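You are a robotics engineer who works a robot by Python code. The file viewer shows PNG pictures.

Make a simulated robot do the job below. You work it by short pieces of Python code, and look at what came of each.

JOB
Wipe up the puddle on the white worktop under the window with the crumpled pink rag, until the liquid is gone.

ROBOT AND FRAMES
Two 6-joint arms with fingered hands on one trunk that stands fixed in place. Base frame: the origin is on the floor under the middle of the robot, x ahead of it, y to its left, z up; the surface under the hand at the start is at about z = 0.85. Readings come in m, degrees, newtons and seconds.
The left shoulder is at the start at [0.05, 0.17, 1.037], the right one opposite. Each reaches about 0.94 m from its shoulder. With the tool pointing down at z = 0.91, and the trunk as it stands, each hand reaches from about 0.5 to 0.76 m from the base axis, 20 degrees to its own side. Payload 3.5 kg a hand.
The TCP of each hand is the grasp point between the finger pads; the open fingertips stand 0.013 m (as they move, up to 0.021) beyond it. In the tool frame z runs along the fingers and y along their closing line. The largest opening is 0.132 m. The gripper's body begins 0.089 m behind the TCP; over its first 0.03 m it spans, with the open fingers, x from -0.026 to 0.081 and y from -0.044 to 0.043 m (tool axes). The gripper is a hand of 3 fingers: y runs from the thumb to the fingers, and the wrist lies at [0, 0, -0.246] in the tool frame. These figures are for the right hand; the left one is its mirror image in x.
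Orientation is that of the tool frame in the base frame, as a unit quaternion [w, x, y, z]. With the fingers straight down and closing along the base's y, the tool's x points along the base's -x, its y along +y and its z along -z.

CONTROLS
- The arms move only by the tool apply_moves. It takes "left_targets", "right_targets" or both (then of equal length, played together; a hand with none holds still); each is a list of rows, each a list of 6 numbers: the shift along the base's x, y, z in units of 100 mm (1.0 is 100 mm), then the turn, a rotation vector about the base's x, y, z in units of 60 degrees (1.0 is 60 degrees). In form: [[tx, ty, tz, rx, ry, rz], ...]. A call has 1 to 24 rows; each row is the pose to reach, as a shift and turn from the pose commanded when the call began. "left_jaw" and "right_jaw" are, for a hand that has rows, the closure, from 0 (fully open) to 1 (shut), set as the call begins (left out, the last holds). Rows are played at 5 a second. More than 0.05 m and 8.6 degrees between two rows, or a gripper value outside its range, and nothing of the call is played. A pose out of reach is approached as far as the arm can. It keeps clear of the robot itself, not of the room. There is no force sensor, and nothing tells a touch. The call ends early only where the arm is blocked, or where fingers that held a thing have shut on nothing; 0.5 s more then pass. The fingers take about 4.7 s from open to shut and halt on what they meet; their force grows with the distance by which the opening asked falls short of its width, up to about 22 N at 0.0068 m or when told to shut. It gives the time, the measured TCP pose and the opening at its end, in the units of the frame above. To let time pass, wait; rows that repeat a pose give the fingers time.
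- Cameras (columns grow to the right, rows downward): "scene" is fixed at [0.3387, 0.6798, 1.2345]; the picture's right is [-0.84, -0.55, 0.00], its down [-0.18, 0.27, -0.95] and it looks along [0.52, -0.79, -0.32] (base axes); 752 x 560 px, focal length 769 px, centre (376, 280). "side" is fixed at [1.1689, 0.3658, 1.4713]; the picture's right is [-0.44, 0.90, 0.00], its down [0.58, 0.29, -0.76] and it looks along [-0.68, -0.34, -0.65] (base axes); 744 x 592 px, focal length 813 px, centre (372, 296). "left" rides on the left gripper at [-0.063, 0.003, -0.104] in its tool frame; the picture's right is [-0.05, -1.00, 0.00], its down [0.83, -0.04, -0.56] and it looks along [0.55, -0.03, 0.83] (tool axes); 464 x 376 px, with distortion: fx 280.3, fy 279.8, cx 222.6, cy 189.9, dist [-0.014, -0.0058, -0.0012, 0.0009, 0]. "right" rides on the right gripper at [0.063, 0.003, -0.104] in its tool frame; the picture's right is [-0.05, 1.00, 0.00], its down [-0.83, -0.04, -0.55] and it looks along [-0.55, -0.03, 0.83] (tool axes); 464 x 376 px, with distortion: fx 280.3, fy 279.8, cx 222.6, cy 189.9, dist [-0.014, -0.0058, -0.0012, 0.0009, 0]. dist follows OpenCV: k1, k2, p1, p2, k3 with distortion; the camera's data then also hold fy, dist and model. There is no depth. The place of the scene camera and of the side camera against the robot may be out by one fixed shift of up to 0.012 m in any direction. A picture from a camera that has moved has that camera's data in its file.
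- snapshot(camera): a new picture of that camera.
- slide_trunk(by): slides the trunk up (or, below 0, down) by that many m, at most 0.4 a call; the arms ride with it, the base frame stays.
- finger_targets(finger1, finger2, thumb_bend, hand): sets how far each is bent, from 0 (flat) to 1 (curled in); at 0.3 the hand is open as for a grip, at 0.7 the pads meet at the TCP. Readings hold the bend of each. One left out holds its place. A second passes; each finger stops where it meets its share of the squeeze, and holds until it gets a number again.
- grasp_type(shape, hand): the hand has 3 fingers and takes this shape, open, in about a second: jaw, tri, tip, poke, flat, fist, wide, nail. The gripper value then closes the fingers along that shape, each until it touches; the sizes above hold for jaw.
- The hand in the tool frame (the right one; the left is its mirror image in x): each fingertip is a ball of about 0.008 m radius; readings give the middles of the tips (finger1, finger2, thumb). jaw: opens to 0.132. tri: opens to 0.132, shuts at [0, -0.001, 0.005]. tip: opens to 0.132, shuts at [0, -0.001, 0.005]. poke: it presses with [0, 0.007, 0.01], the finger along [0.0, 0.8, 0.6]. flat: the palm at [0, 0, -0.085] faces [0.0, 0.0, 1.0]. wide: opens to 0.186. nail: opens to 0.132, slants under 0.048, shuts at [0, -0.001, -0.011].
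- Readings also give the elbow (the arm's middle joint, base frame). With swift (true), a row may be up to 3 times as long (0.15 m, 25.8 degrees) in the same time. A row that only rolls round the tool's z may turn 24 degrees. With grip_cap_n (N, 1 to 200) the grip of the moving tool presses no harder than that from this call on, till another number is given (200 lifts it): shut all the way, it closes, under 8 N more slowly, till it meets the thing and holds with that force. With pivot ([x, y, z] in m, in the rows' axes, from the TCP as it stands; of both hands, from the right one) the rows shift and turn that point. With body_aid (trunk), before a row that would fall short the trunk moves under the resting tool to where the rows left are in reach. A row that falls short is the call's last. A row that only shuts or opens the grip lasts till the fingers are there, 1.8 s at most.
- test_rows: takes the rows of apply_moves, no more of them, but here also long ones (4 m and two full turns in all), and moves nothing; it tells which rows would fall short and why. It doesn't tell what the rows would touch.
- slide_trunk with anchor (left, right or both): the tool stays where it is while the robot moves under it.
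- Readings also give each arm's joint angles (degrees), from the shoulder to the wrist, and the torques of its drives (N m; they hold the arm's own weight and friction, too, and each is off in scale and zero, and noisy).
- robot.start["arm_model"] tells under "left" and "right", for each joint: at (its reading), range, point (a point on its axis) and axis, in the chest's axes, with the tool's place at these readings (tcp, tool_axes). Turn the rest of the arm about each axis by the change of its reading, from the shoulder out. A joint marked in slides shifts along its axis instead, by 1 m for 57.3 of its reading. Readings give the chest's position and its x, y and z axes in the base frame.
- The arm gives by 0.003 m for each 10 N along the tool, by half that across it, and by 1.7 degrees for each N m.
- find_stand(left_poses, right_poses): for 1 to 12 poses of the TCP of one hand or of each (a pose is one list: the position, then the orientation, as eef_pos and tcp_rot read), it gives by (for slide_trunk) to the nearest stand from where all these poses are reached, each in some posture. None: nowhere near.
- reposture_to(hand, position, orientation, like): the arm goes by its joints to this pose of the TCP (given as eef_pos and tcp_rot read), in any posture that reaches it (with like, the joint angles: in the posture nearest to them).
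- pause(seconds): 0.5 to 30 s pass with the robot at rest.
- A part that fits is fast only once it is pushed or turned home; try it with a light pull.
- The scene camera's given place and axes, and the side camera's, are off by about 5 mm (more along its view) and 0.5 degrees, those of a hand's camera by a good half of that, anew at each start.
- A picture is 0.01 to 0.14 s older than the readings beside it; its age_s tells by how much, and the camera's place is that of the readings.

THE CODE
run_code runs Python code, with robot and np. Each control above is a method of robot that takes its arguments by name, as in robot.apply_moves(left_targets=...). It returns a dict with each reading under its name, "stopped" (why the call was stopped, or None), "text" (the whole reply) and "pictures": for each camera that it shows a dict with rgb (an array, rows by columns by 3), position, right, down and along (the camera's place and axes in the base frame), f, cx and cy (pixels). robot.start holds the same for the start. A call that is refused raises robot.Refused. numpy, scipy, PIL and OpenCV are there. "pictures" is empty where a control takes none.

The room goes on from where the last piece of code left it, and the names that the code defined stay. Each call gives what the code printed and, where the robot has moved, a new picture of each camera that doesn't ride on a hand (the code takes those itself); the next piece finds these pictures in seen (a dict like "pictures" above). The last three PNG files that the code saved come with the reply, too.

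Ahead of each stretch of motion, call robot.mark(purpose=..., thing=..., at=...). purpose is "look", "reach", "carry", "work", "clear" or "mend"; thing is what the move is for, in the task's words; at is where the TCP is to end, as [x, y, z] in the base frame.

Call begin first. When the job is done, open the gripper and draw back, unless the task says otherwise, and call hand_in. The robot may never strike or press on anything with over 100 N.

Request:
begin()

```text
The code runs in /workdir/runs/start0.
time: 0.0
left_eef_pos: [0.5826, 0.3423, 1.0545]
left_tcp_rot: [0.002, 0.0, 1.0, 0.0]
left_grip_width: 0.1319
left_shape: jaw
left_bend: [0.3, 0.3, 0.3]
left_fingertips: [[-0.0119, 0.0744, 0.0047], [0.0119, 0.0734, 0.0046], [-0.0001, -0.0753, 0.0041]]
left_joint angles: [18.0, 115.4, 0.0, 11.3, 0.0, -115.2, 72.0]
left_joint torques: [0.34, 13.0, 0.77, 8.99, -0.05, -0.09, 0.04]
left_elbow: [0.4952, 0.3168, 1.2606]
right_eef_pos: [0.6581, -0.2173, 1.0342]
right_tcp_rot: [0.0, 0.0, 1.0, 0.0]
right_grip_width: 0.132
right_shape: jaw
right_bend: [0.3, 0.3, 0.3]
right_fingertips: [[0.0117, 0.0739, 0.0044], [-0.0119, 0.0746, 0.0048], [0.0003, -0.0753, 0.0034]]
right_joint angles: [4.4, 111.8, 0.0, 13.6, 0.0, -111.8, -94.5]
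right_joint torques: [-0.67, 13.73, 0.53, 7.51, -0.25, 0.03, 0.02]
right_elbow: [0.5663, -0.207, 1.2427]
trunk travel left (down, up): [-0.522, 0.188]
chest position: [-0.0001, 0.0012, 1.0364]
chest axes: [[1.0, 0.0, -0.0003], [0.0, 1.0, -0.0001], [0.0003, 0.0001, 1.0]]
at 0 s; pictures: scene, side
```

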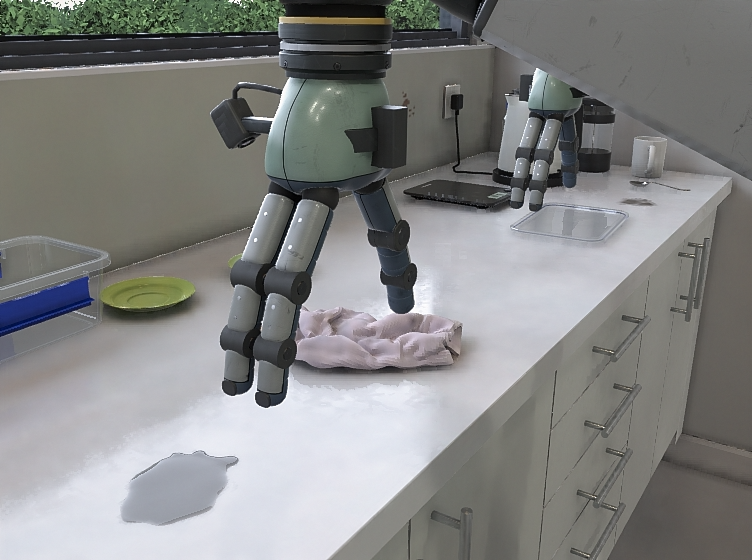

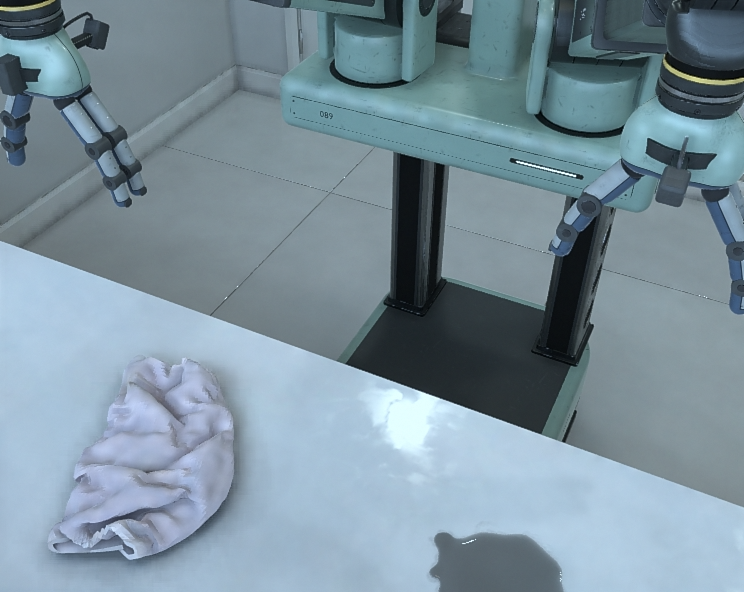

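```python
from PIL import Image
import cv2
print(robot.start.keys())
P={}
for c in ['scene','side','left','right']:
    r=robot.snapshot(camera=c)
    p=r['pictures'][c]; P[c]=p
    print(c,{k:(v if k!='rgb' else v.shape) for k,v in p.items()})
Image.fromarray(P['left']['rgb']).resize((928,752),Image.LANCZOS).save('l.png')
Image.fromarray(P['right']['rgb']).resize((928,752),Image.LANCZOS).save('r.png')
print(robot.start['arm_model'])
```

```text
dict_keys(['stopped', 'text', 'time', 'left_eef_pos', 'left_tcp_rot', 'left_grip_width', 'left_shape', 'left_bend', 'left_fingertips', 'left_joint angles', 'left_joint torques', 'left_elbow', 'right_eef_pos', 'right_tcp_rot', 'right_grip_width', 'right_shape', 'right_bend', 'right_fingertips', 'right_joint angles', 'right_joint torques', 'right_elbow', 'trunk travel left (down, up)', 'chest position', 'chest axes', 'pictures', 'arm_model'])
scene {'position': array([0.3387, 0.6798, 1.2345]), 'right': array([-0.8372, -0.5469,  0.    ]), 'down': array([-0.1763,  0.2698, -0.9466]), 'along': array([ 0.5177, -0.7925, -0.3223]), 'f': 769.3, 'cx': 376.0, 'cy': 280.0, 'age_s': 0.021, 'rgb': (560, 752, 3)}
side {'position': array([1.1689, 0.3658, 1.4713]), 'right': array([-0.4449,  0.8956,  0.    ]), 'down': array([ 0.5801,  0.2881, -0.7619]), 'along': array([-0.6824, -0.339 , -0.6477]), 'f': 813.3, 'cx': 372.0, 'cy': 296.0, 'age_s': 0.039, 'rgb': (592, 744, 3)}
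left {'position': array([0.645 , 0.3466, 1.1588]), 'right': array([ 0.0508, -0.9988, -0.0011]), 'down': array([-0.8321, -0.043 ,  0.553 ]), 'along': array([-0.5523, -0.0272, -0.8332]), 'f': 280.3, 'cx': 222.6, 'cy': 189.9, 'fy': 279.8, 'dist': array([-0.014 , -0.0058, -0.0012,  0.0009,  0.    ]), 'model': 'radial', 'age_s': 0.05, 'rgb': (376, 464, 3)}
right {'position': array([ 0.5951, -0.2141,  1.1378]), 'right': array([5.190e-02, 9.987e-01, 8.000e-04]), 'down': array([ 0.8296, -0.0436,  0.5566]), 'along': array([ 0.556 , -0.0283, -0.8307]), 'f': 280.3, 'cx': 222.6, 'cy': 189.9, 'fy': 279.8, 'dist': array([-0.014 , -0.0058, -0.0012,  0.0009,  0.    ]), 'model': 'radial', 'age_s': 0.025, 'rgb': (376, 464, 3)}
{'left': {'at': [17.98, 115.38, 0.01, 11.31, 0.0, -115.17, 72.01], 'range': [[-107.0, 107.0], [38.0, 138.0], [0.0, 0.0], [0.0, 16.0], [-164.0, 164.0], [-115.0, 115.0], [-172.0, 172.0]], 'point': [[0.0497, 0.1699, -0.1293], [0.0497, 0.1699, 0.0007], [0.3075, 0.2535, 0.1294], [0.4943, 0.3141, 0.2226], [0.4943, 0.3141, 0.2226], [0.5802, 0.342, 0.2655], [0.5804, 0.3421, 0.2005]], 'axis': [[-0.0003, -0.0001, 1.0], [0.3087, -0.9511, -0.0001], [0.0, 0.0, 0.0], [0.8592, 0.2789, 0.4288], [-0.8592, -0.2789, -0.4288], [0.3088, -0.9511, -0.0001], [-0.0037, -0.0013, 1.0]], 'slides': [False, False, False, True, False, False, False], 'tcp': [0.5811, 0.3424, 0.0192], 'tool_axes': [[-1.0, 0.0001, -0.0037], [0.0001, 1.0, 0.0013], [0.0037, 0.0013, -1.0]]}, 'right': {'at': [4.45, 111.77, 0.0, 13.57, 0.0, -111.77, -94.45], 'range': [[-107.0, 107.0], [38.0, 138.0], [0.0, 0.0], [0.0, 16.0], [-164.0, 164.0], [-115.0, 115.0], [-172.0, 172.0]], 'point': [[0.0497, -0.1701, -0.1293], [0.0497, -0.1701, 0.0007], [0.3274, -0.1918, 0.112], [0.5652, -0.2103, 0.2074], [0.5652, -0.2103, 0.2074], [0.6578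, -0.2175, 0.2445], [0.6578, -0.2175, 0.1795]], 'axis': [[0.0003, 0.0001, -1.0], [-0.0776, -0.997, -0.0002], [0.0, 0.0, 0.0], [0.9258, -0.0721, 0.3712], [0.9258, -0.0721, 0.3712], [-0.0776, -0.997, -0.0001], [0.0002, 0.0001, -1.0]], 'slides': [False, False, False, True, False, False, False], 'tcp': [0.6578, -0.2175, -0.0019], 'tool_axes': [[-1.0, 0.0, -0.0002], [0.0, 1.0, 0.0001], [0.0002, 0.0001, -1.0]]}}
at 0 s; pictures: l.png, r.png
```

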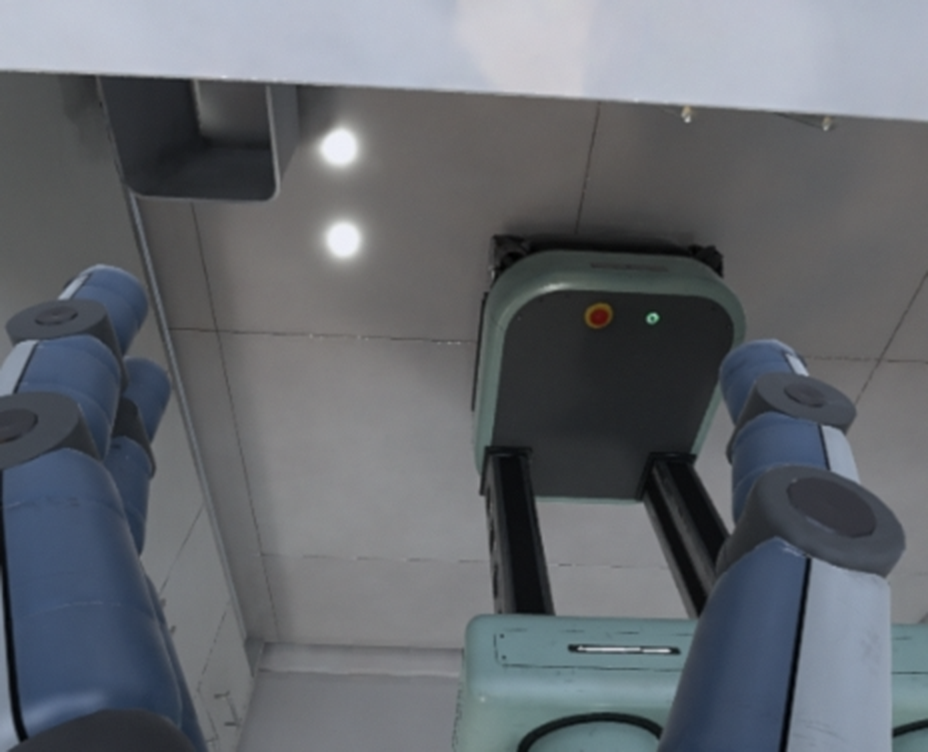

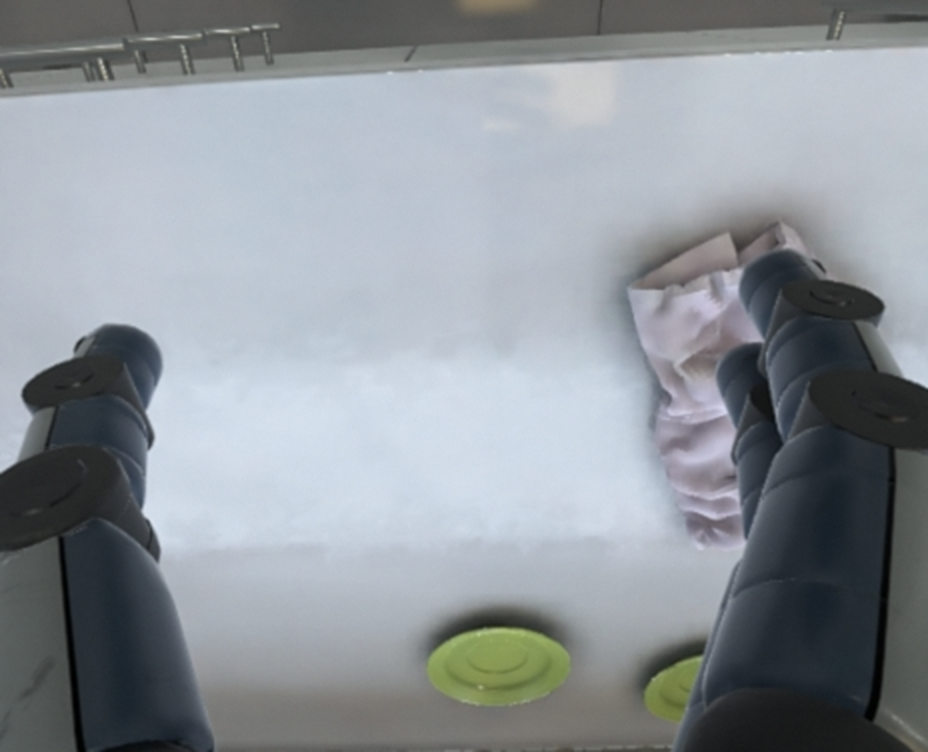

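```python
def ray(p,u,v):
    if 'dist' in p:
        K=np.array([[p['f'],0,p['cx']],[0,p['fy'],p['cy']],[0,0,1]])
        x,y=cv2.undistortPoints(np.array([[[u,v]]],float),K,p['dist'])[0,0]
    else:
        x=(u-p['cx'])/p['f'];y=(v-p['cy'])/p['f']
    d=p['along']+x*p['right']+y*p['down']
    return d/np.linalg.norm(d)
def onz(p,u,v,z=0.85):
    d=ray(p,u,v); return p['position']+d*(z-p['position'][2])/d[2]
def proj(p,X):
    D=np.asarray(X,float)-p['position']
    z=D@p['along'];x=D@p['right']/z;y=D@p['down']/z
    if 'dist' in p:
        k1,k2,p1,p2,k3=p['dist'];r2=x*x+y*y
        s=1+k1*r2+k2*r2*r2
        x,y=x*s+2*p1*x*y+p2*(r2+2*x*x),y*s+p1*(r2+2*y*y)+2*p2*x*y
        return np.stack([x*p['f']+p['cx'],y*p['fy']+p['cy']],-1)
    return np.stack([x*p['f']+p['cx'],y*p['f']+p['cy']],-1)
def tri(obs):
    A=np.zeros((3,3));b=np.zeros(3)
    for p,u,v in obs:
        d=ray(p,u,v);M=np.eye(3)-np.outer(d,d);A+=M;b+=M@p['position']
    X=np.linalg.solve(A,b)
    return X,[np.linalg.norm(np.cross(X-p['position'],ray(p,u,v))) for p,u,v in obs]
def ortho(p,z=0.85,xr=(0.45,1.05),yr=(-0.3,0.5),s=1200,grid=True):
    W=int((yr[1]-yr[0])*s);H=int((xr[1]-xr[0])*s)
    Y,X=np.meshgrid(yr[1]-np.arange(W)/s,xr[1]-np.arange(H)/s)
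    uv=proj(p,np.stack([X,Y,np.full_like(X,z)],-1)).astype(np.float32)
    im=cv2.remap(p['rgb'],uv[...,0],uv[...,1],cv2.INTER_CUBIC)
    if grid:
        for x in np.arange(np.ceil(xr[0]*20)/20,xr[1],0.05):
            r=int((xr[1]-x)*s);cv2.line(im,(0,r),(W,r),(255,200,0),1) ;cv2.putText(im,'%.2f'%x,(0,r-2),0,0.4,(255,0,0),1)
        for y in np.arange(np.ceil(yr[0]*20)/20,yr[1],0.05):
            c=int((yr[1]-y)*s);cv2.line(im,(c,0),(c,H),(255,200,0),1);cv2.putText(im,'%.2f'%y,(c+2,12),0,0.4,(255,0,0),1)
    return im
def crop(p,box,k,name):
    im=Image.fromarray(p['rgb']).crop(box);im.resize((im.width*k,im.height*k),Image.LANCZOS).save(name)
Image.fromarray(ortho(P['scene'])).save('o1.png')
Image.fromarray(ortho(P['side'])).save('o2.png')
Image.fromarray(ortho(P['right'])).save('o3.png')
print(tri([(P['scene'],231,460),(P['side'],443,540)]))
```

```text
(array([0.78274345, 0.24224188, 0.85374564]), [np.float64(0.0007504675948934675), np.float64(0.0007504675948935152)])
at 0 s; pictures: o1.png, o2.png, o3.png
```

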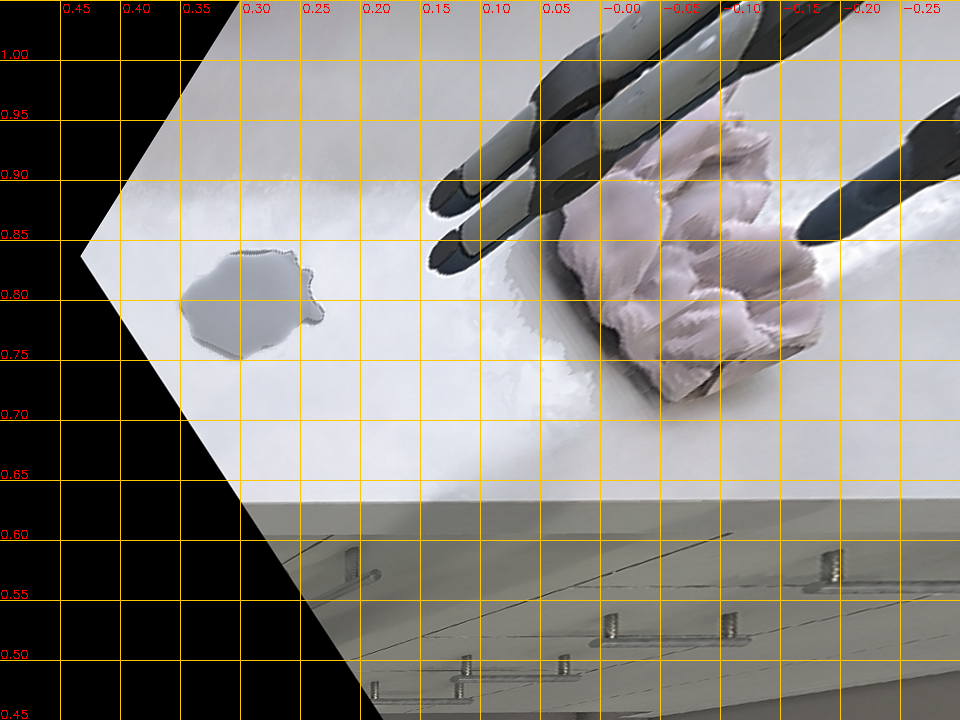

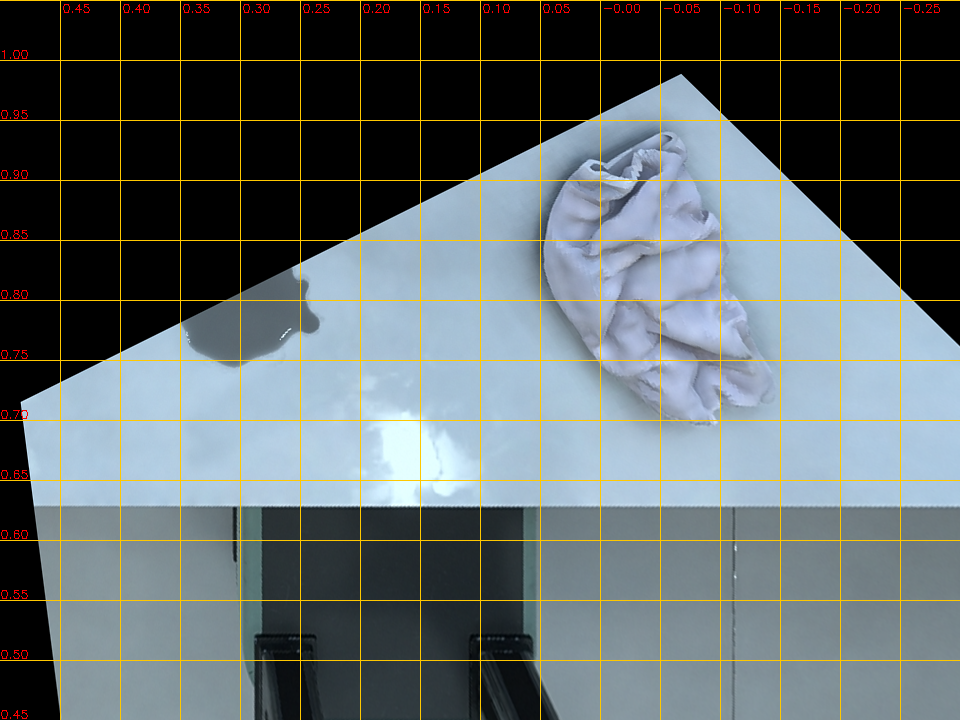

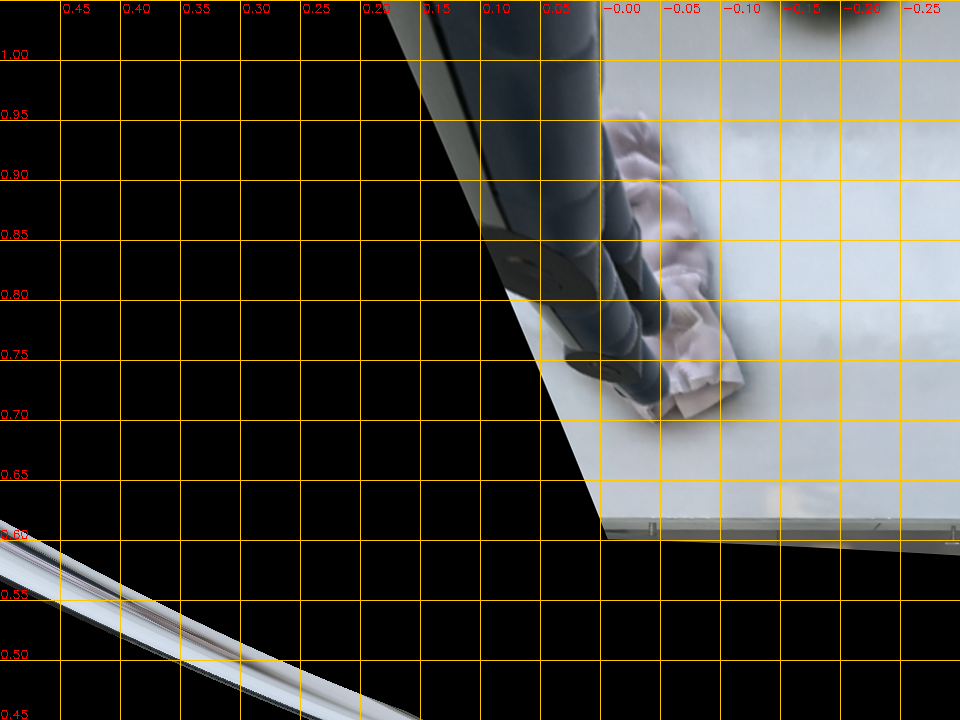

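```python
crop(P['scene'],(280,280,480,390),5,'c1.png')
crop(P['side'],(30,340,260,580),4,'c2.png')
crop(P['right'],(290,90,440,290),5,'c3.png')
```

```text
at 0 s; pictures: c1.png, c2.png, c3.png
```

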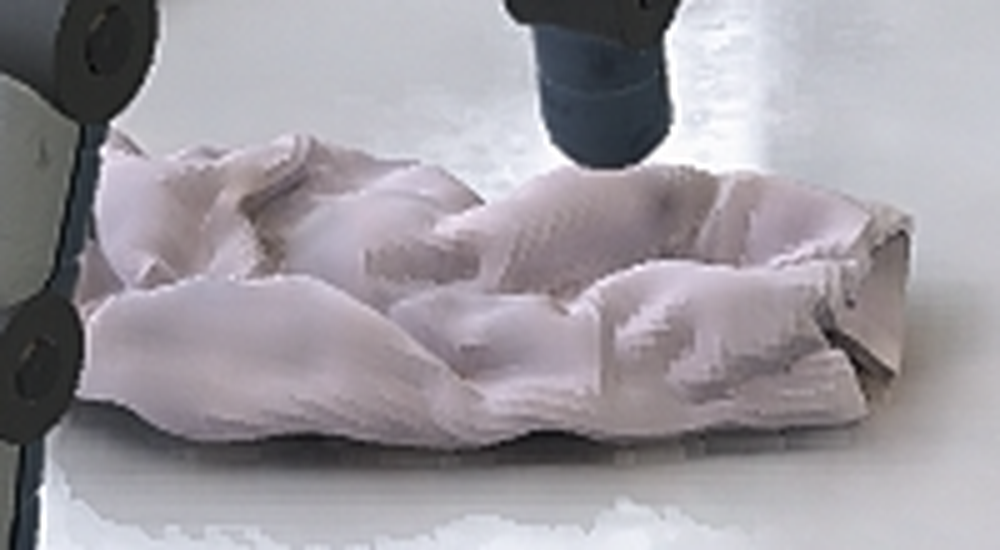

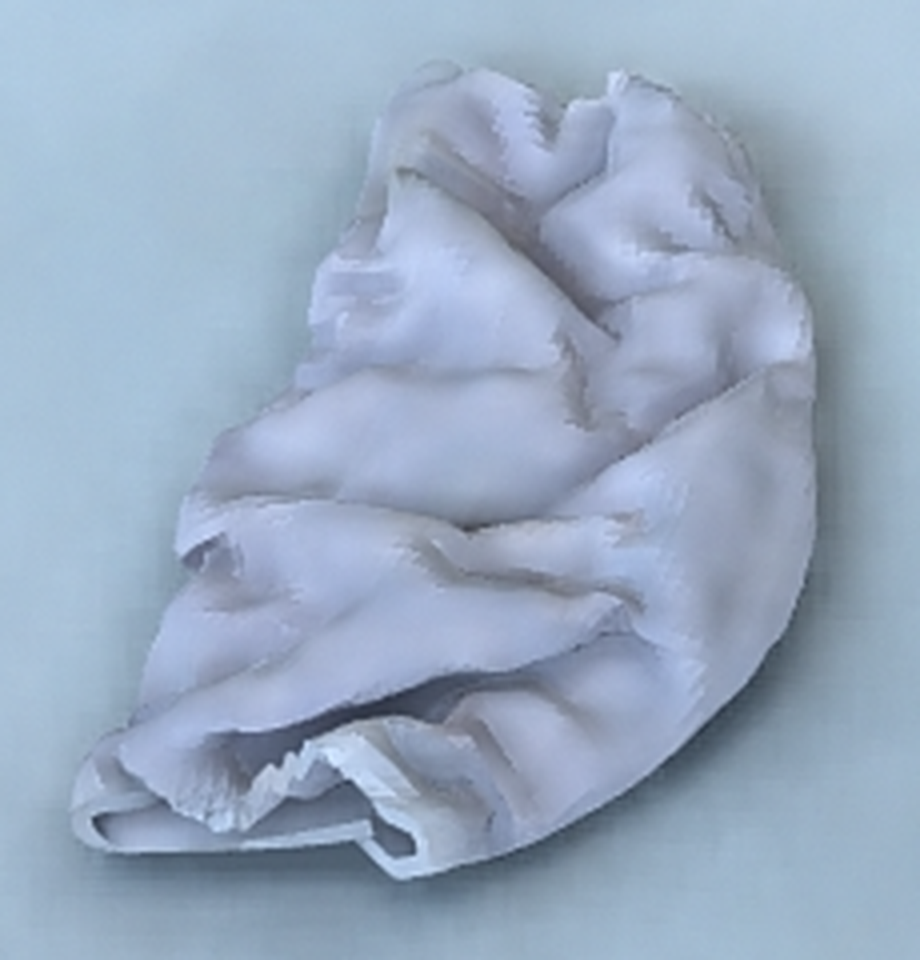

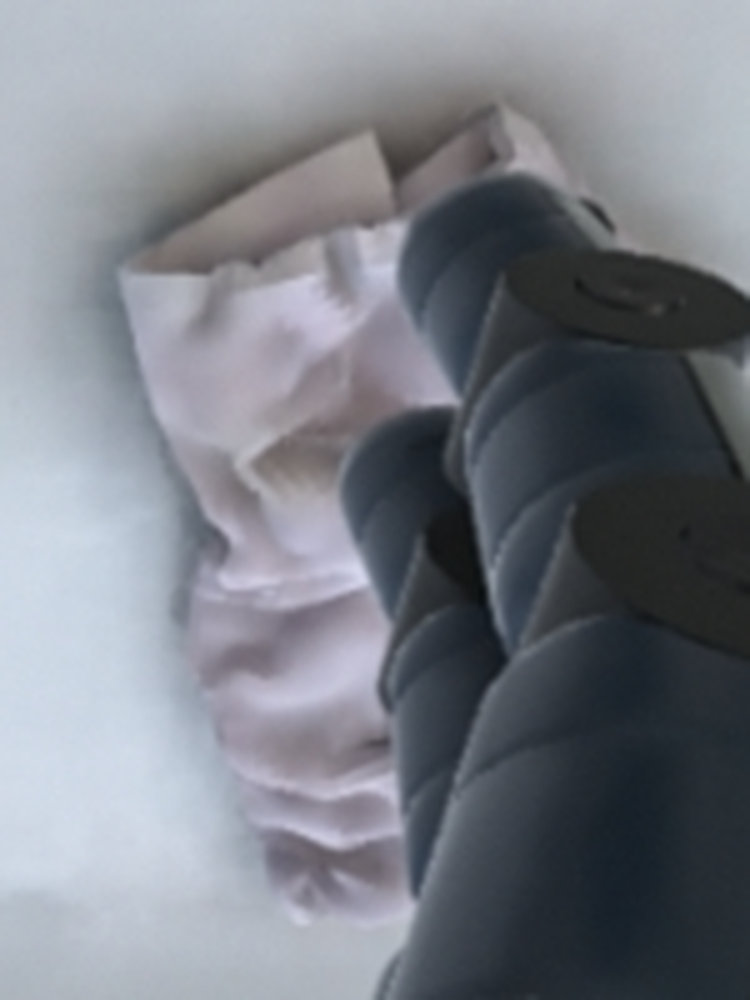

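```python
print(tri([(P['scene'],462,324.4),(P['right'],314,144)]))
print(tri([(P['scene'],462,324.4),(P['right'],314,144),(P['side'],137.5,356)]))
print(tri([(P['scene'],459,355.6),(P['right'],364.4,116)]))
print(tri([(P['scene'],453,363),(P['right'],389.4,110)]))
from scipy.spatial.transform import Rotation as Ro
def q2R(q): return Ro.from_quat([q[1],q[2],q[3],q[0]])
def R2q(R): x,y,z,w=R.as_quat(); return [w,x,y,z]
st=robot.start
for h in ['left','right']:
    T=np.array(st[h+'_eef_pos'])+q2R(st[h+'_tcp_rot']).apply(st[h+'_fingertips'])
    for c in ['scene','side',h]:
        print(h,c,proj(P[c],T).round(1).tolist())
# table edge
for c,pts in [('left',[(10,35.5),(450,60)]),('right',[(10,48),(450,23.5)]),('side',[(5,242),(740,506)]),('scene',[(328,559),(730,178)])]:
    for z in [0.84,0.85,0.86]:
        print(c,z,[onz(P[c],u,v,z).round(3).tolist() for u,v in pts])
ims=[]
for c in ['scene','side']:
    im=cv2.resize(P[c]['rgb'],None,fx=2,fy=2,interpolation=cv2.INTER_CUBIC)
    for h in ['left','right']:
        T=np.array(st[h+'_eef_pos'])+q2R(st[h+'_tcp_rot']).apply(st[h+'_fingertips'])
        for t in T:
            u,v=proj(P[c],t);r=0.008*P[c]['f']/((t-P[c]['position'])@P[c]['along'])
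            cv2.circle(im,(int(round(2*u)),int(round(2*v))),int(2*r),(255,0,0),1)
    Image.fromarray(im).save(c+'.png')
```

```text
(array([ 0.72894161, -0.12334694,  0.87071467]), [np.float64(0.006725287268095524), np.float64(0.006725287268095518)])
(array([ 0.73038129, -0.12483174,  0.86994633]), [np.float64(0.006176434928788918), np.float64(0.007542497620673222), np.float64(0.0022122336396228725)])
(array([ 0.70581603, -0.06999377,  0.85519996]), [np.float64(0.005655780802908509), np.float64(0.005655780802908285)])
(array([ 0.70070512, -0.04578318,  0.85612944]), [np.float64(0.00604499433648987), np.float64(0.006044994336489769)])
left scene [[241.0, 392.8], [277.5, 403.9], [408.2, 309.8]]
left side [[750.1, 299.2], [752.6, 281.9], [570.5, 240.9]]
left left [[50.1, 139.2], [66.8, 186.8], [390.8, 179.5]]
right scene [[544.8, 207.6], [525.2, 205.5], [579.3, 183.4]]
right side [[148.9, 182.8], [134.4, 195.0], [28.3, 153.2]]
right right [[398.2, 140.4], [384.3, 187.0], [56.4, 180.7]]
left 0.84 [[0.61, 0.561, 0.84], [0.61, 0.105, 0.84]]
left 0.85 [[0.611, 0.554, 0.85], [0.611, 0.113, 0.85]]
left 0.86 [[0.612, 0.548, 0.86], [0.612, 0.12, 0.86]]
right 0.84 [[0.619, -0.421, 0.84], [0.62, -0.004, 0.84]]
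right 0.85 [[0.618, -0.414, 0.85], [0.619, -0.011, 0.85]]
right 0.86 [[0.617, -0.407, 0.86], [0.618, -0.018, 0.86]]
side 0.84 [[0.619, -0.44, 0.84], [0.62, 0.471, 0.84]]
side 0.85 [[0.628, -0.427, 0.85], [0.629, 0.469, 0.85]]
side 0.86 [[0.636, -0.415, 0.86], [0.638, 0.468, 0.86]]
scene 0.84 [[0.639, 0.288, 0.84], [0.651, -1.485, 0.84]]
scene 0.85 [[0.631, 0.298, 0.85], [0.643, -1.43, 0.85]]
scene 0.86 [[0.623, 0.308, 0.86], [0.635, -1.375, 0.86]]
at 0 s; pictures: scene.png, side.png
```

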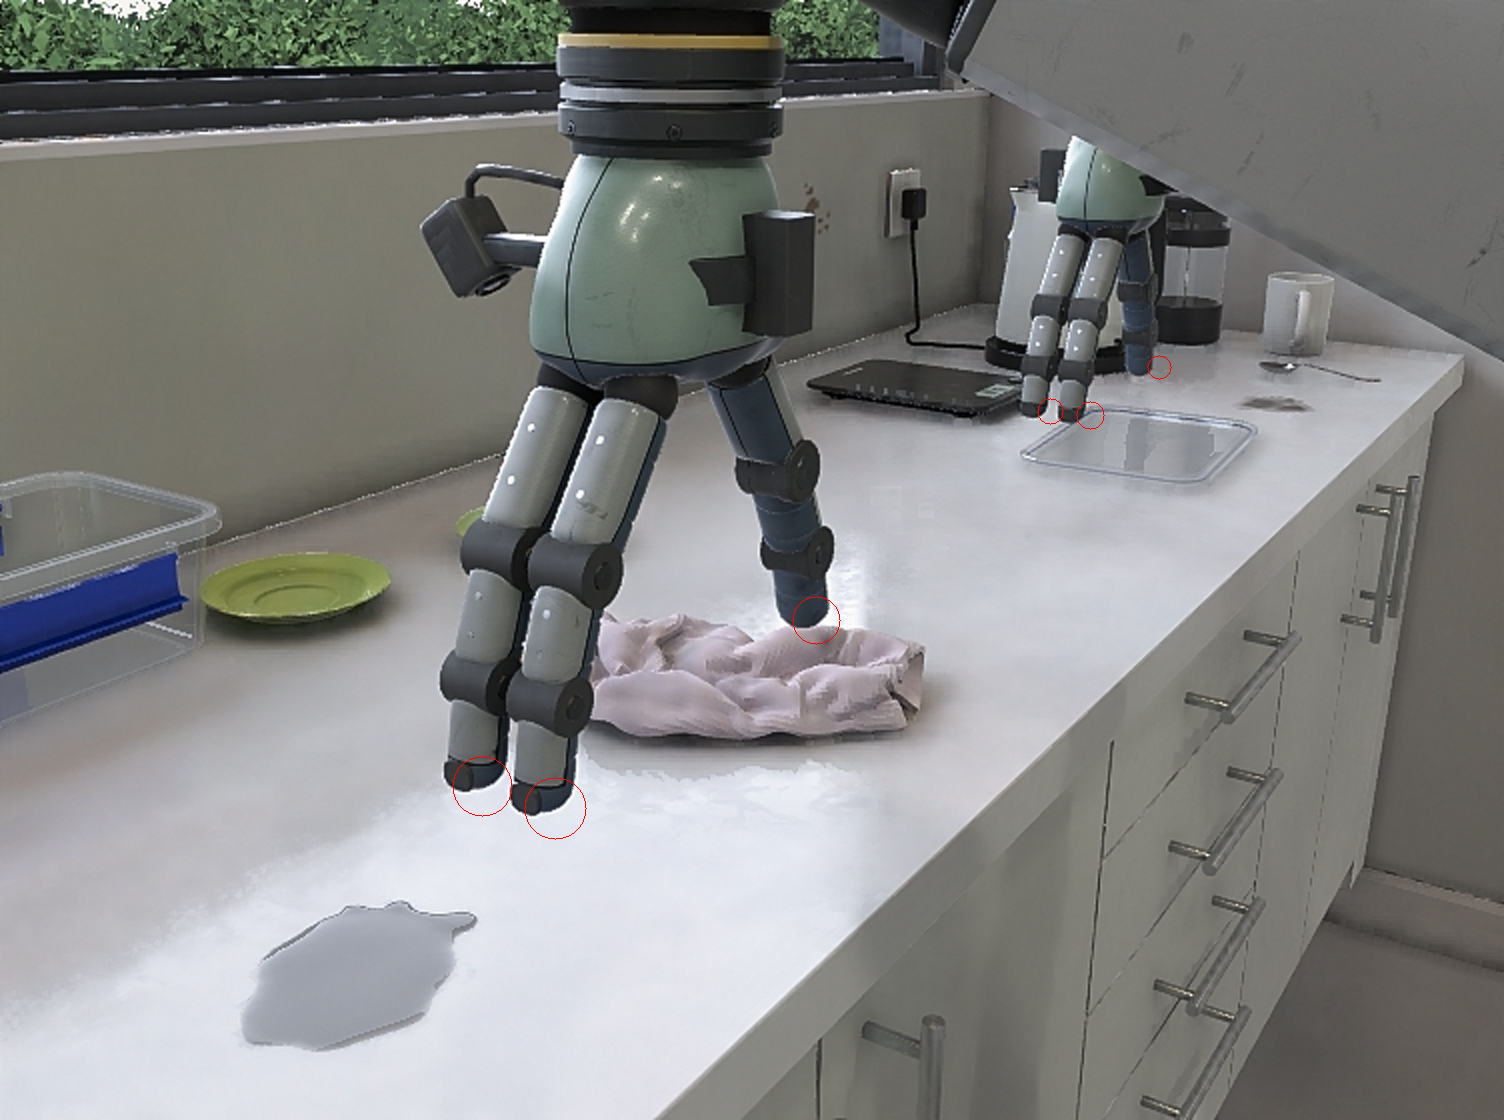

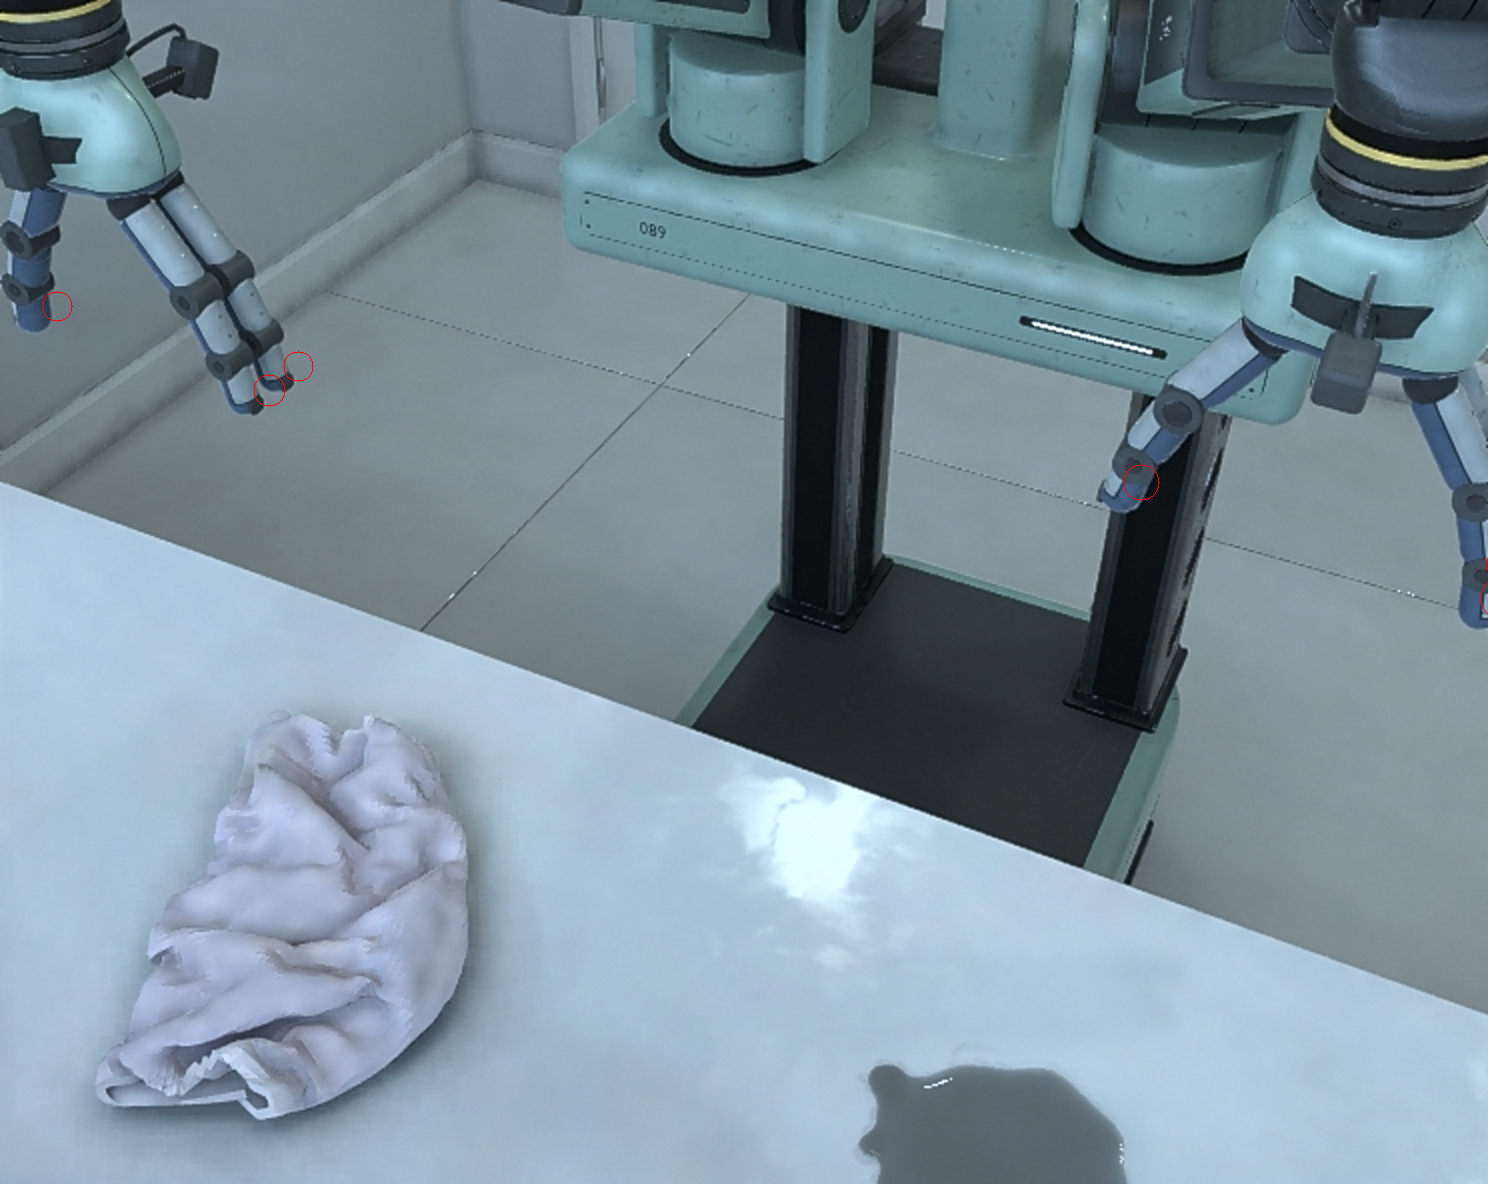

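```python
from scipy.optimize import least_squares
def adj(p,c):
    q=dict(p);R=Ro.from_rotvec(c[3:6]);q['position']=p['position']+c[:3]
    for k in ['right','down','along']:q[k]=R.apply(p[k])
    return q
TL=np.array(st['left_eef_pos'])+q2R(st['left_tcp_rot']).apply(st['left_fingertips'])
TR=np.array(st['right_eef_pos'])+q2R(st['right_tcp_rot']).apply(st['right_fingertips'])
known=[('scene',TL[0],(237,381)),('scene',TL[1],(271,392.5)),('scene',TL[2],(401,302.5)),('scene',TR[0],(535.5,204)),('scene',TR[1],(516.5,202)),('scene',TR[2],(569,182)),
('side',TR[0],(139.5,188)),('side',TR[1],(123,199.5)),('side',TR[2],(16.5,158)),('side',TL[2],(560,247)),('side',TL[0],(739,304.5))]
edge=[('left',[(10,35.5),(450,60)]),('right',[(10,48),(450,23.5)]),('side',[(5,242),(740,506)]),('scene',[(328,559),(730,178)])]
pts=[[('scene',462,324.4),('right',314,144)],[('scene',459,355.6),('right',364.4,116)],[('scene',453,363),('right',389.4,110)]]
names=['scene','side','left','right']
def cams(x):
    C={}
    for i,n in enumerate(names):
        c=x[6*i:6*i+6].copy()
        if i<2:c[:3]+=x[24:27]
        C[n]=adj(P[n],c)
    return C
def res(x):
    C=cams(x);z,xe,sl=x[27:30];r=[]
    for i in range(4):
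        k=1 if i<2 else 0.55
        r+=list(x[6*i:6*i+3]/(0.004*k))+list(x[6*i+3:6*i+6]/(0.006*k))
    r+=list(x[24:27]/0.007);r.append(sl/0.01)
    for c,X,uv in known:r+=list((proj(C[c],X)-uv)/1.5)
    for c,ps in edge:
        for u,v in ps:
            X=onz(C[c],u,v,z);r.append((X[0]-xe-sl*X[1])/(0.002*np.linalg.norm(X-C[c]['position'])+0.0005))
    for o in pts:r+=[e/0.001 for e in tri([(C[c],u,v) for c,u,v in o])[1]]
    r+=list((onz(C['scene'],231,460,z+0.001)-onz(C['side'],443,540,z+0.001))[:2]/0.002)
    return np.array(r)
x0=np.zeros(30);x0[27]=0.85;x0[28]=0.62
s=least_squares(res,x0);print(s.x.round(4),s.cost);print(np.sqrt(np.diag(np.linalg.inv(s.jac.T@s.jac)))[27:]);print(s.fun.round(1))
BA=s.x;C=cams(BA);ZT=BA[27]
def fix(p,n):
    i=names.index(n);c=BA[6*i:6*i+6].copy();c[:3]+=BA[24:27];return adj(p,c)
for o in pts:print(tri([(C[c],u,v) for c,u,v in o]))
Image.fromarray(ortho(C['scene'],ZT)).save('o1.png')
Image.fromarray(ortho(C['side'],ZT+0.015)).save('o2.png')
```

```text
[-1.000e-03  2.900e-03  2.000e-04 -2.000e-04  4.800e-03 -6.600e-03
 -1.300e-03 -6.000e-04 -0.000e+00 -3.000e-04  2.500e-03 -2.000e-04
  4.100e-03  0.000e+00 -4.000e-04  0.000e+00 -2.900e-03  3.000e-04
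 -5.000e-04  6.000e-04  1.200e-03  5.000e-04  0.000e+00  1.200e-03
 -7.000e-03  7.000e-03  6.000e-04  8.511e-01  6.175e-01 -9.000e-04] 9.056692162351874
[0.00152754 0.0011231  0.00214094]
[-0.2  0.7  0.1 -0.   0.8 -1.1 -0.3 -0.2 -0.  -0.   0.4 -0.   1.9  0.
 -0.2  0.  -0.9  0.1 -0.2  0.3  0.5  0.2  0.   0.4 -1.   1.   0.1 -0.1
 -0.4  0.2  0.6 -0.4 -0.9  0.  -0.   0.2 -0.2  0.1  0.6 -0.9 -0.9 -0.2
  0.2  0.3  0.7 -0.2 -0.1 -0.2  0.2  0.8 -0.5 -0.6 -0.   0.8 -0.4  0.6
  0.2 -0.1  0.7  0.7  0.3  0.3  0.2  0.2 -0.4 -0.5]
(array([ 0.72332307, -0.12362697,  0.86878883]), [np.float64(0.0006838281658814183), np.float64(0.000683828165881502)])
(array([ 0.70039235, -0.06983272,  0.8527484 ]), [np.float64(0.0002774152625935644), np.float64(0.00027741526259353344)])
(array([ 0.69536173, -0.04545573,  0.85361766]), [np.float64(0.0002099598274716028), np.float64(0.00020995982747149615)])
at 0 s; pictures: o1.png, o2.png
```

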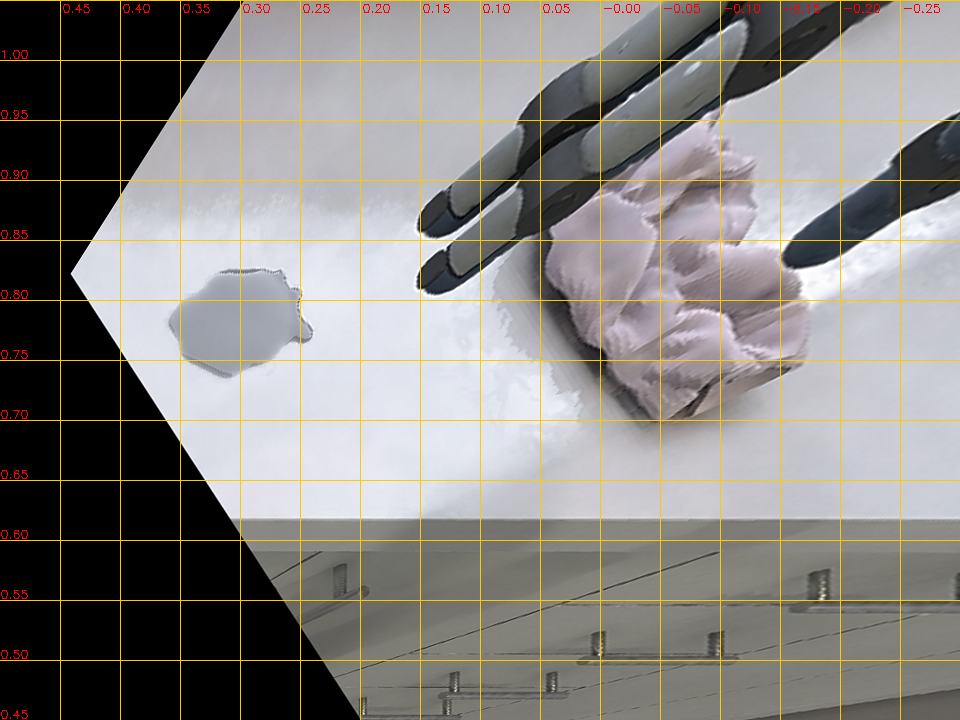

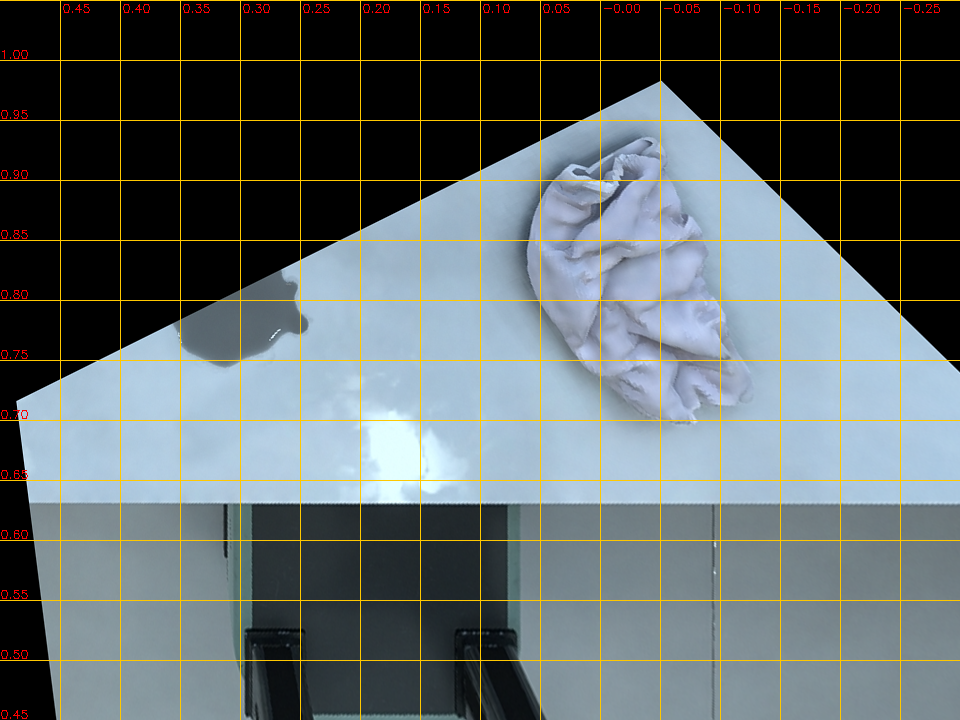

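```python
R0=q2R([0,0,1,0])
def ori(tilt,yaw=0): return Ro.from_euler('z',yaw,degrees=True)*Ro.from_euler('y',-tilt,degrees=True)*R0
cmd={'p':np.array(st['left_eef_pos']),'R':q2R(st['left_tcp_rot'])}
def rows_of(poses):
    return [list((np.array(p)-cmd['p'])*10)+list((R*cmd['R'].inv()).as_rotvec(degrees=True)/60) for p,R in poses]
print(ori(20).apply([0,0,1]))
for t in [16,18,20,22]:
    poses=[((0.765,-0.024,0.945),ori(t)),((0.79,-0.024,0.872),ori(t)),((0.78,0.2,0.9),ori(t)),((0.78,0.38,0.872),ori(t)),((0.815,0.33,0.872),ori(t))]
    print(t,robot.test_rows(left_targets=rows_of(poses))['text'])
```

```text
[ 0.34202014  0.         -0.93969262]
16 left hand would fall short: row 2, 5 (row 2: joint 3 at its end (1 is at the shoulder); short by 0.01 m and 0.0 degrees; no clear posture reaches the last pose from here; it does with the tool turned by [20.0, -21.0, 6.0] degrees about the base axes; with body_aid the robot looks for a place from which the rows are in reach)
left fingertips at the last pose, as now bent (base frame): [[0.827, 0.404, 0.872], [0.804, 0.404, 0.865], [0.815, 0.255, 0.869]]
18 left hand would fall short: row 5 (row 5: joint 3 at its end (1 is at the shoulder); short by 0.031 m and 0.0 degrees; no clear posture reaches the last pose from here; it does with the tool turned by [20.0, -21.0, 7.0] degrees about the base axes; with body_aid the robot looks for a place from which the rows are in reach)
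left fingertips at the last pose, as now bent (base frame): [[0.827, 0.404, 0.872], [0.804, 0.404, 0.865], [0.815, 0.255, 0.869]]
20 left hand would fall short: row 5 (row 5: joint 3 at its end (1 is at the shoulder); short by 0.009 m and 0.0 degrees; no clear posture reaches the last pose from here; it does with the tool turned by [0.0, -15.0, 0.0] degrees about the base axes; with body_aid the robot looks for a place from which the rows are in reach)
left fingertips at the last pose, as now bent (base frame): [[0.827, 0.404, 0.873], [0.804, 0.404, 0.864], [0.815, 0.255, 0.869]]
22 every row is in reach
left fingertips at the last pose, as now bent (base frame): [[0.827, 0.404, 0.873], [0.805, 0.404, 0.864], [0.815, 0.255, 0.869]]
at 0 s; pictures: scene, side
```

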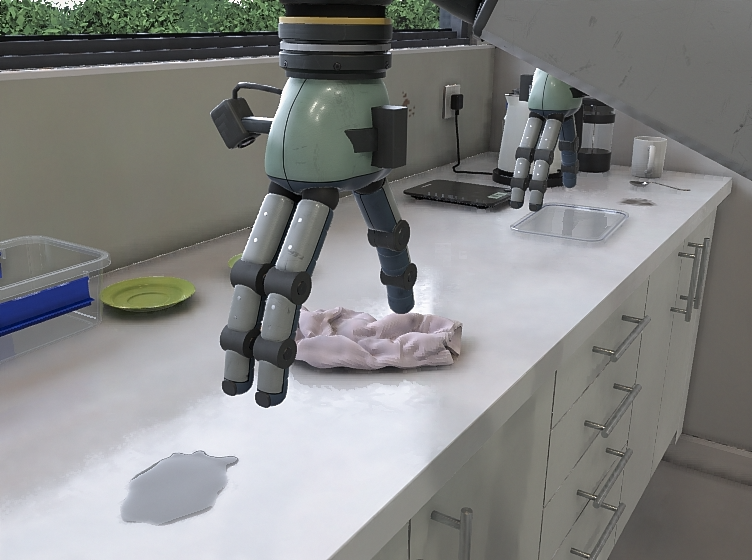

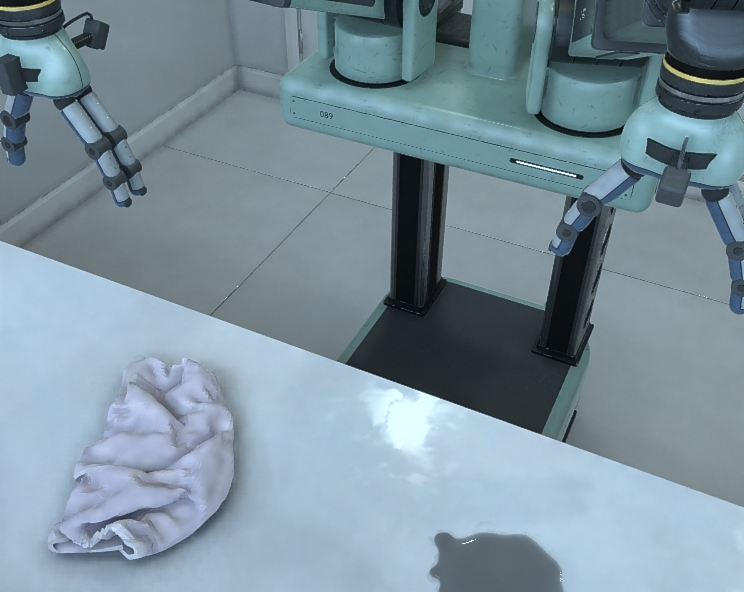

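```python
from scipy.interpolate import CubicSpline
def ease(t): return t*t*(3-2*t)
last=None
def play(poses,**kw):
    global last
    r=robot.apply_moves(left_targets=rows_of(poses),**kw);last=r
    if r['stopped'] is None:
        cmd['p']=np.array(poses[-1][0],float);cmd['R']=poses[-1][1]
    else: print(r['text'])
    for k in ['stopped','time','left_eef_pos','left_tcp_rot','left_grip_width','left_bend','left_fingertips','left_joint angles','left_joint torques','chest position']:print(k,r[k])
    print('tips',(np.array(r['left_eef_pos'])+q2R(r['left_tcp_rot']).apply(r['left_fingertips'])).round(4).tolist())
    return r
def bez(ctrl,R1=None,n=12):
    pts=[cmd['p']]+[np.array(c,float) for c in ctrl];R1=cmd['R'] if R1 is None else R1
    rv=(R1*cmd['R'].inv()).as_rotvec();out=[]
    for i in range(1,n+1):
        t=ease(i/n);q=list(pts)
        while len(q)>1:q=[a*(1-t)+b*t for a,b in zip(q,q[1:])]
        out.append((q[0],Ro.from_rotvec(rv*t)*cmd['R']))
    return out
def hand(c='left',name=None):
    p=robot.snapshot(camera=c)['pictures'][c]
    Image.fromarray(p['rgb']).resize((928,752),Image.LANCZOS).save(name or c+'.png');return p
robot.mark(purpose='reach',thing='crumpled pink rag',at=[0.79,-0.024,0.878])
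play(bez([(0.75,0.02,1.03),(0.782,-0.024,0.935)],ori(20),n=18),left_jaw=0.4)
pl=hand('left');pr=hand('right')
Image.fromarray(ortho(pl,ZT+0.018,xr=(0.62,1.0),yr=(-0.2,0.2),s=2000)).save('o1.png')
```

```text
stopped None
time 4.8
left_eef_pos [0.7813, -0.0244, 0.9343]
left_tcp_rot [0.17, -0.001, 0.985, 0.0]
left_grip_width 0.0786
left_bend [0.46, 0.46, 0.47]
left_fingertips [[-0.0119, 0.0473, 0.0045], [0.0116, 0.0466, 0.0054], [0.0003, -0.0496, 0.0044]]
left_joint angles [-16.7, 101.0, 0.0, 15.4, -5.7, -82.1, 106.7]
left_joint torques [0.57, 16.37, 0.89, 3.64, -0.11, 0.23, -0.03]
chest position [-0.0, 0.0008, 1.0364]
tips [[0.7939, 0.0229, 0.934], [0.7721, 0.0222, 0.9253], [0.7826, -0.074, 0.9301]]
at 5 s; pictures: scene, side, left.png, right.png, o1.png
```

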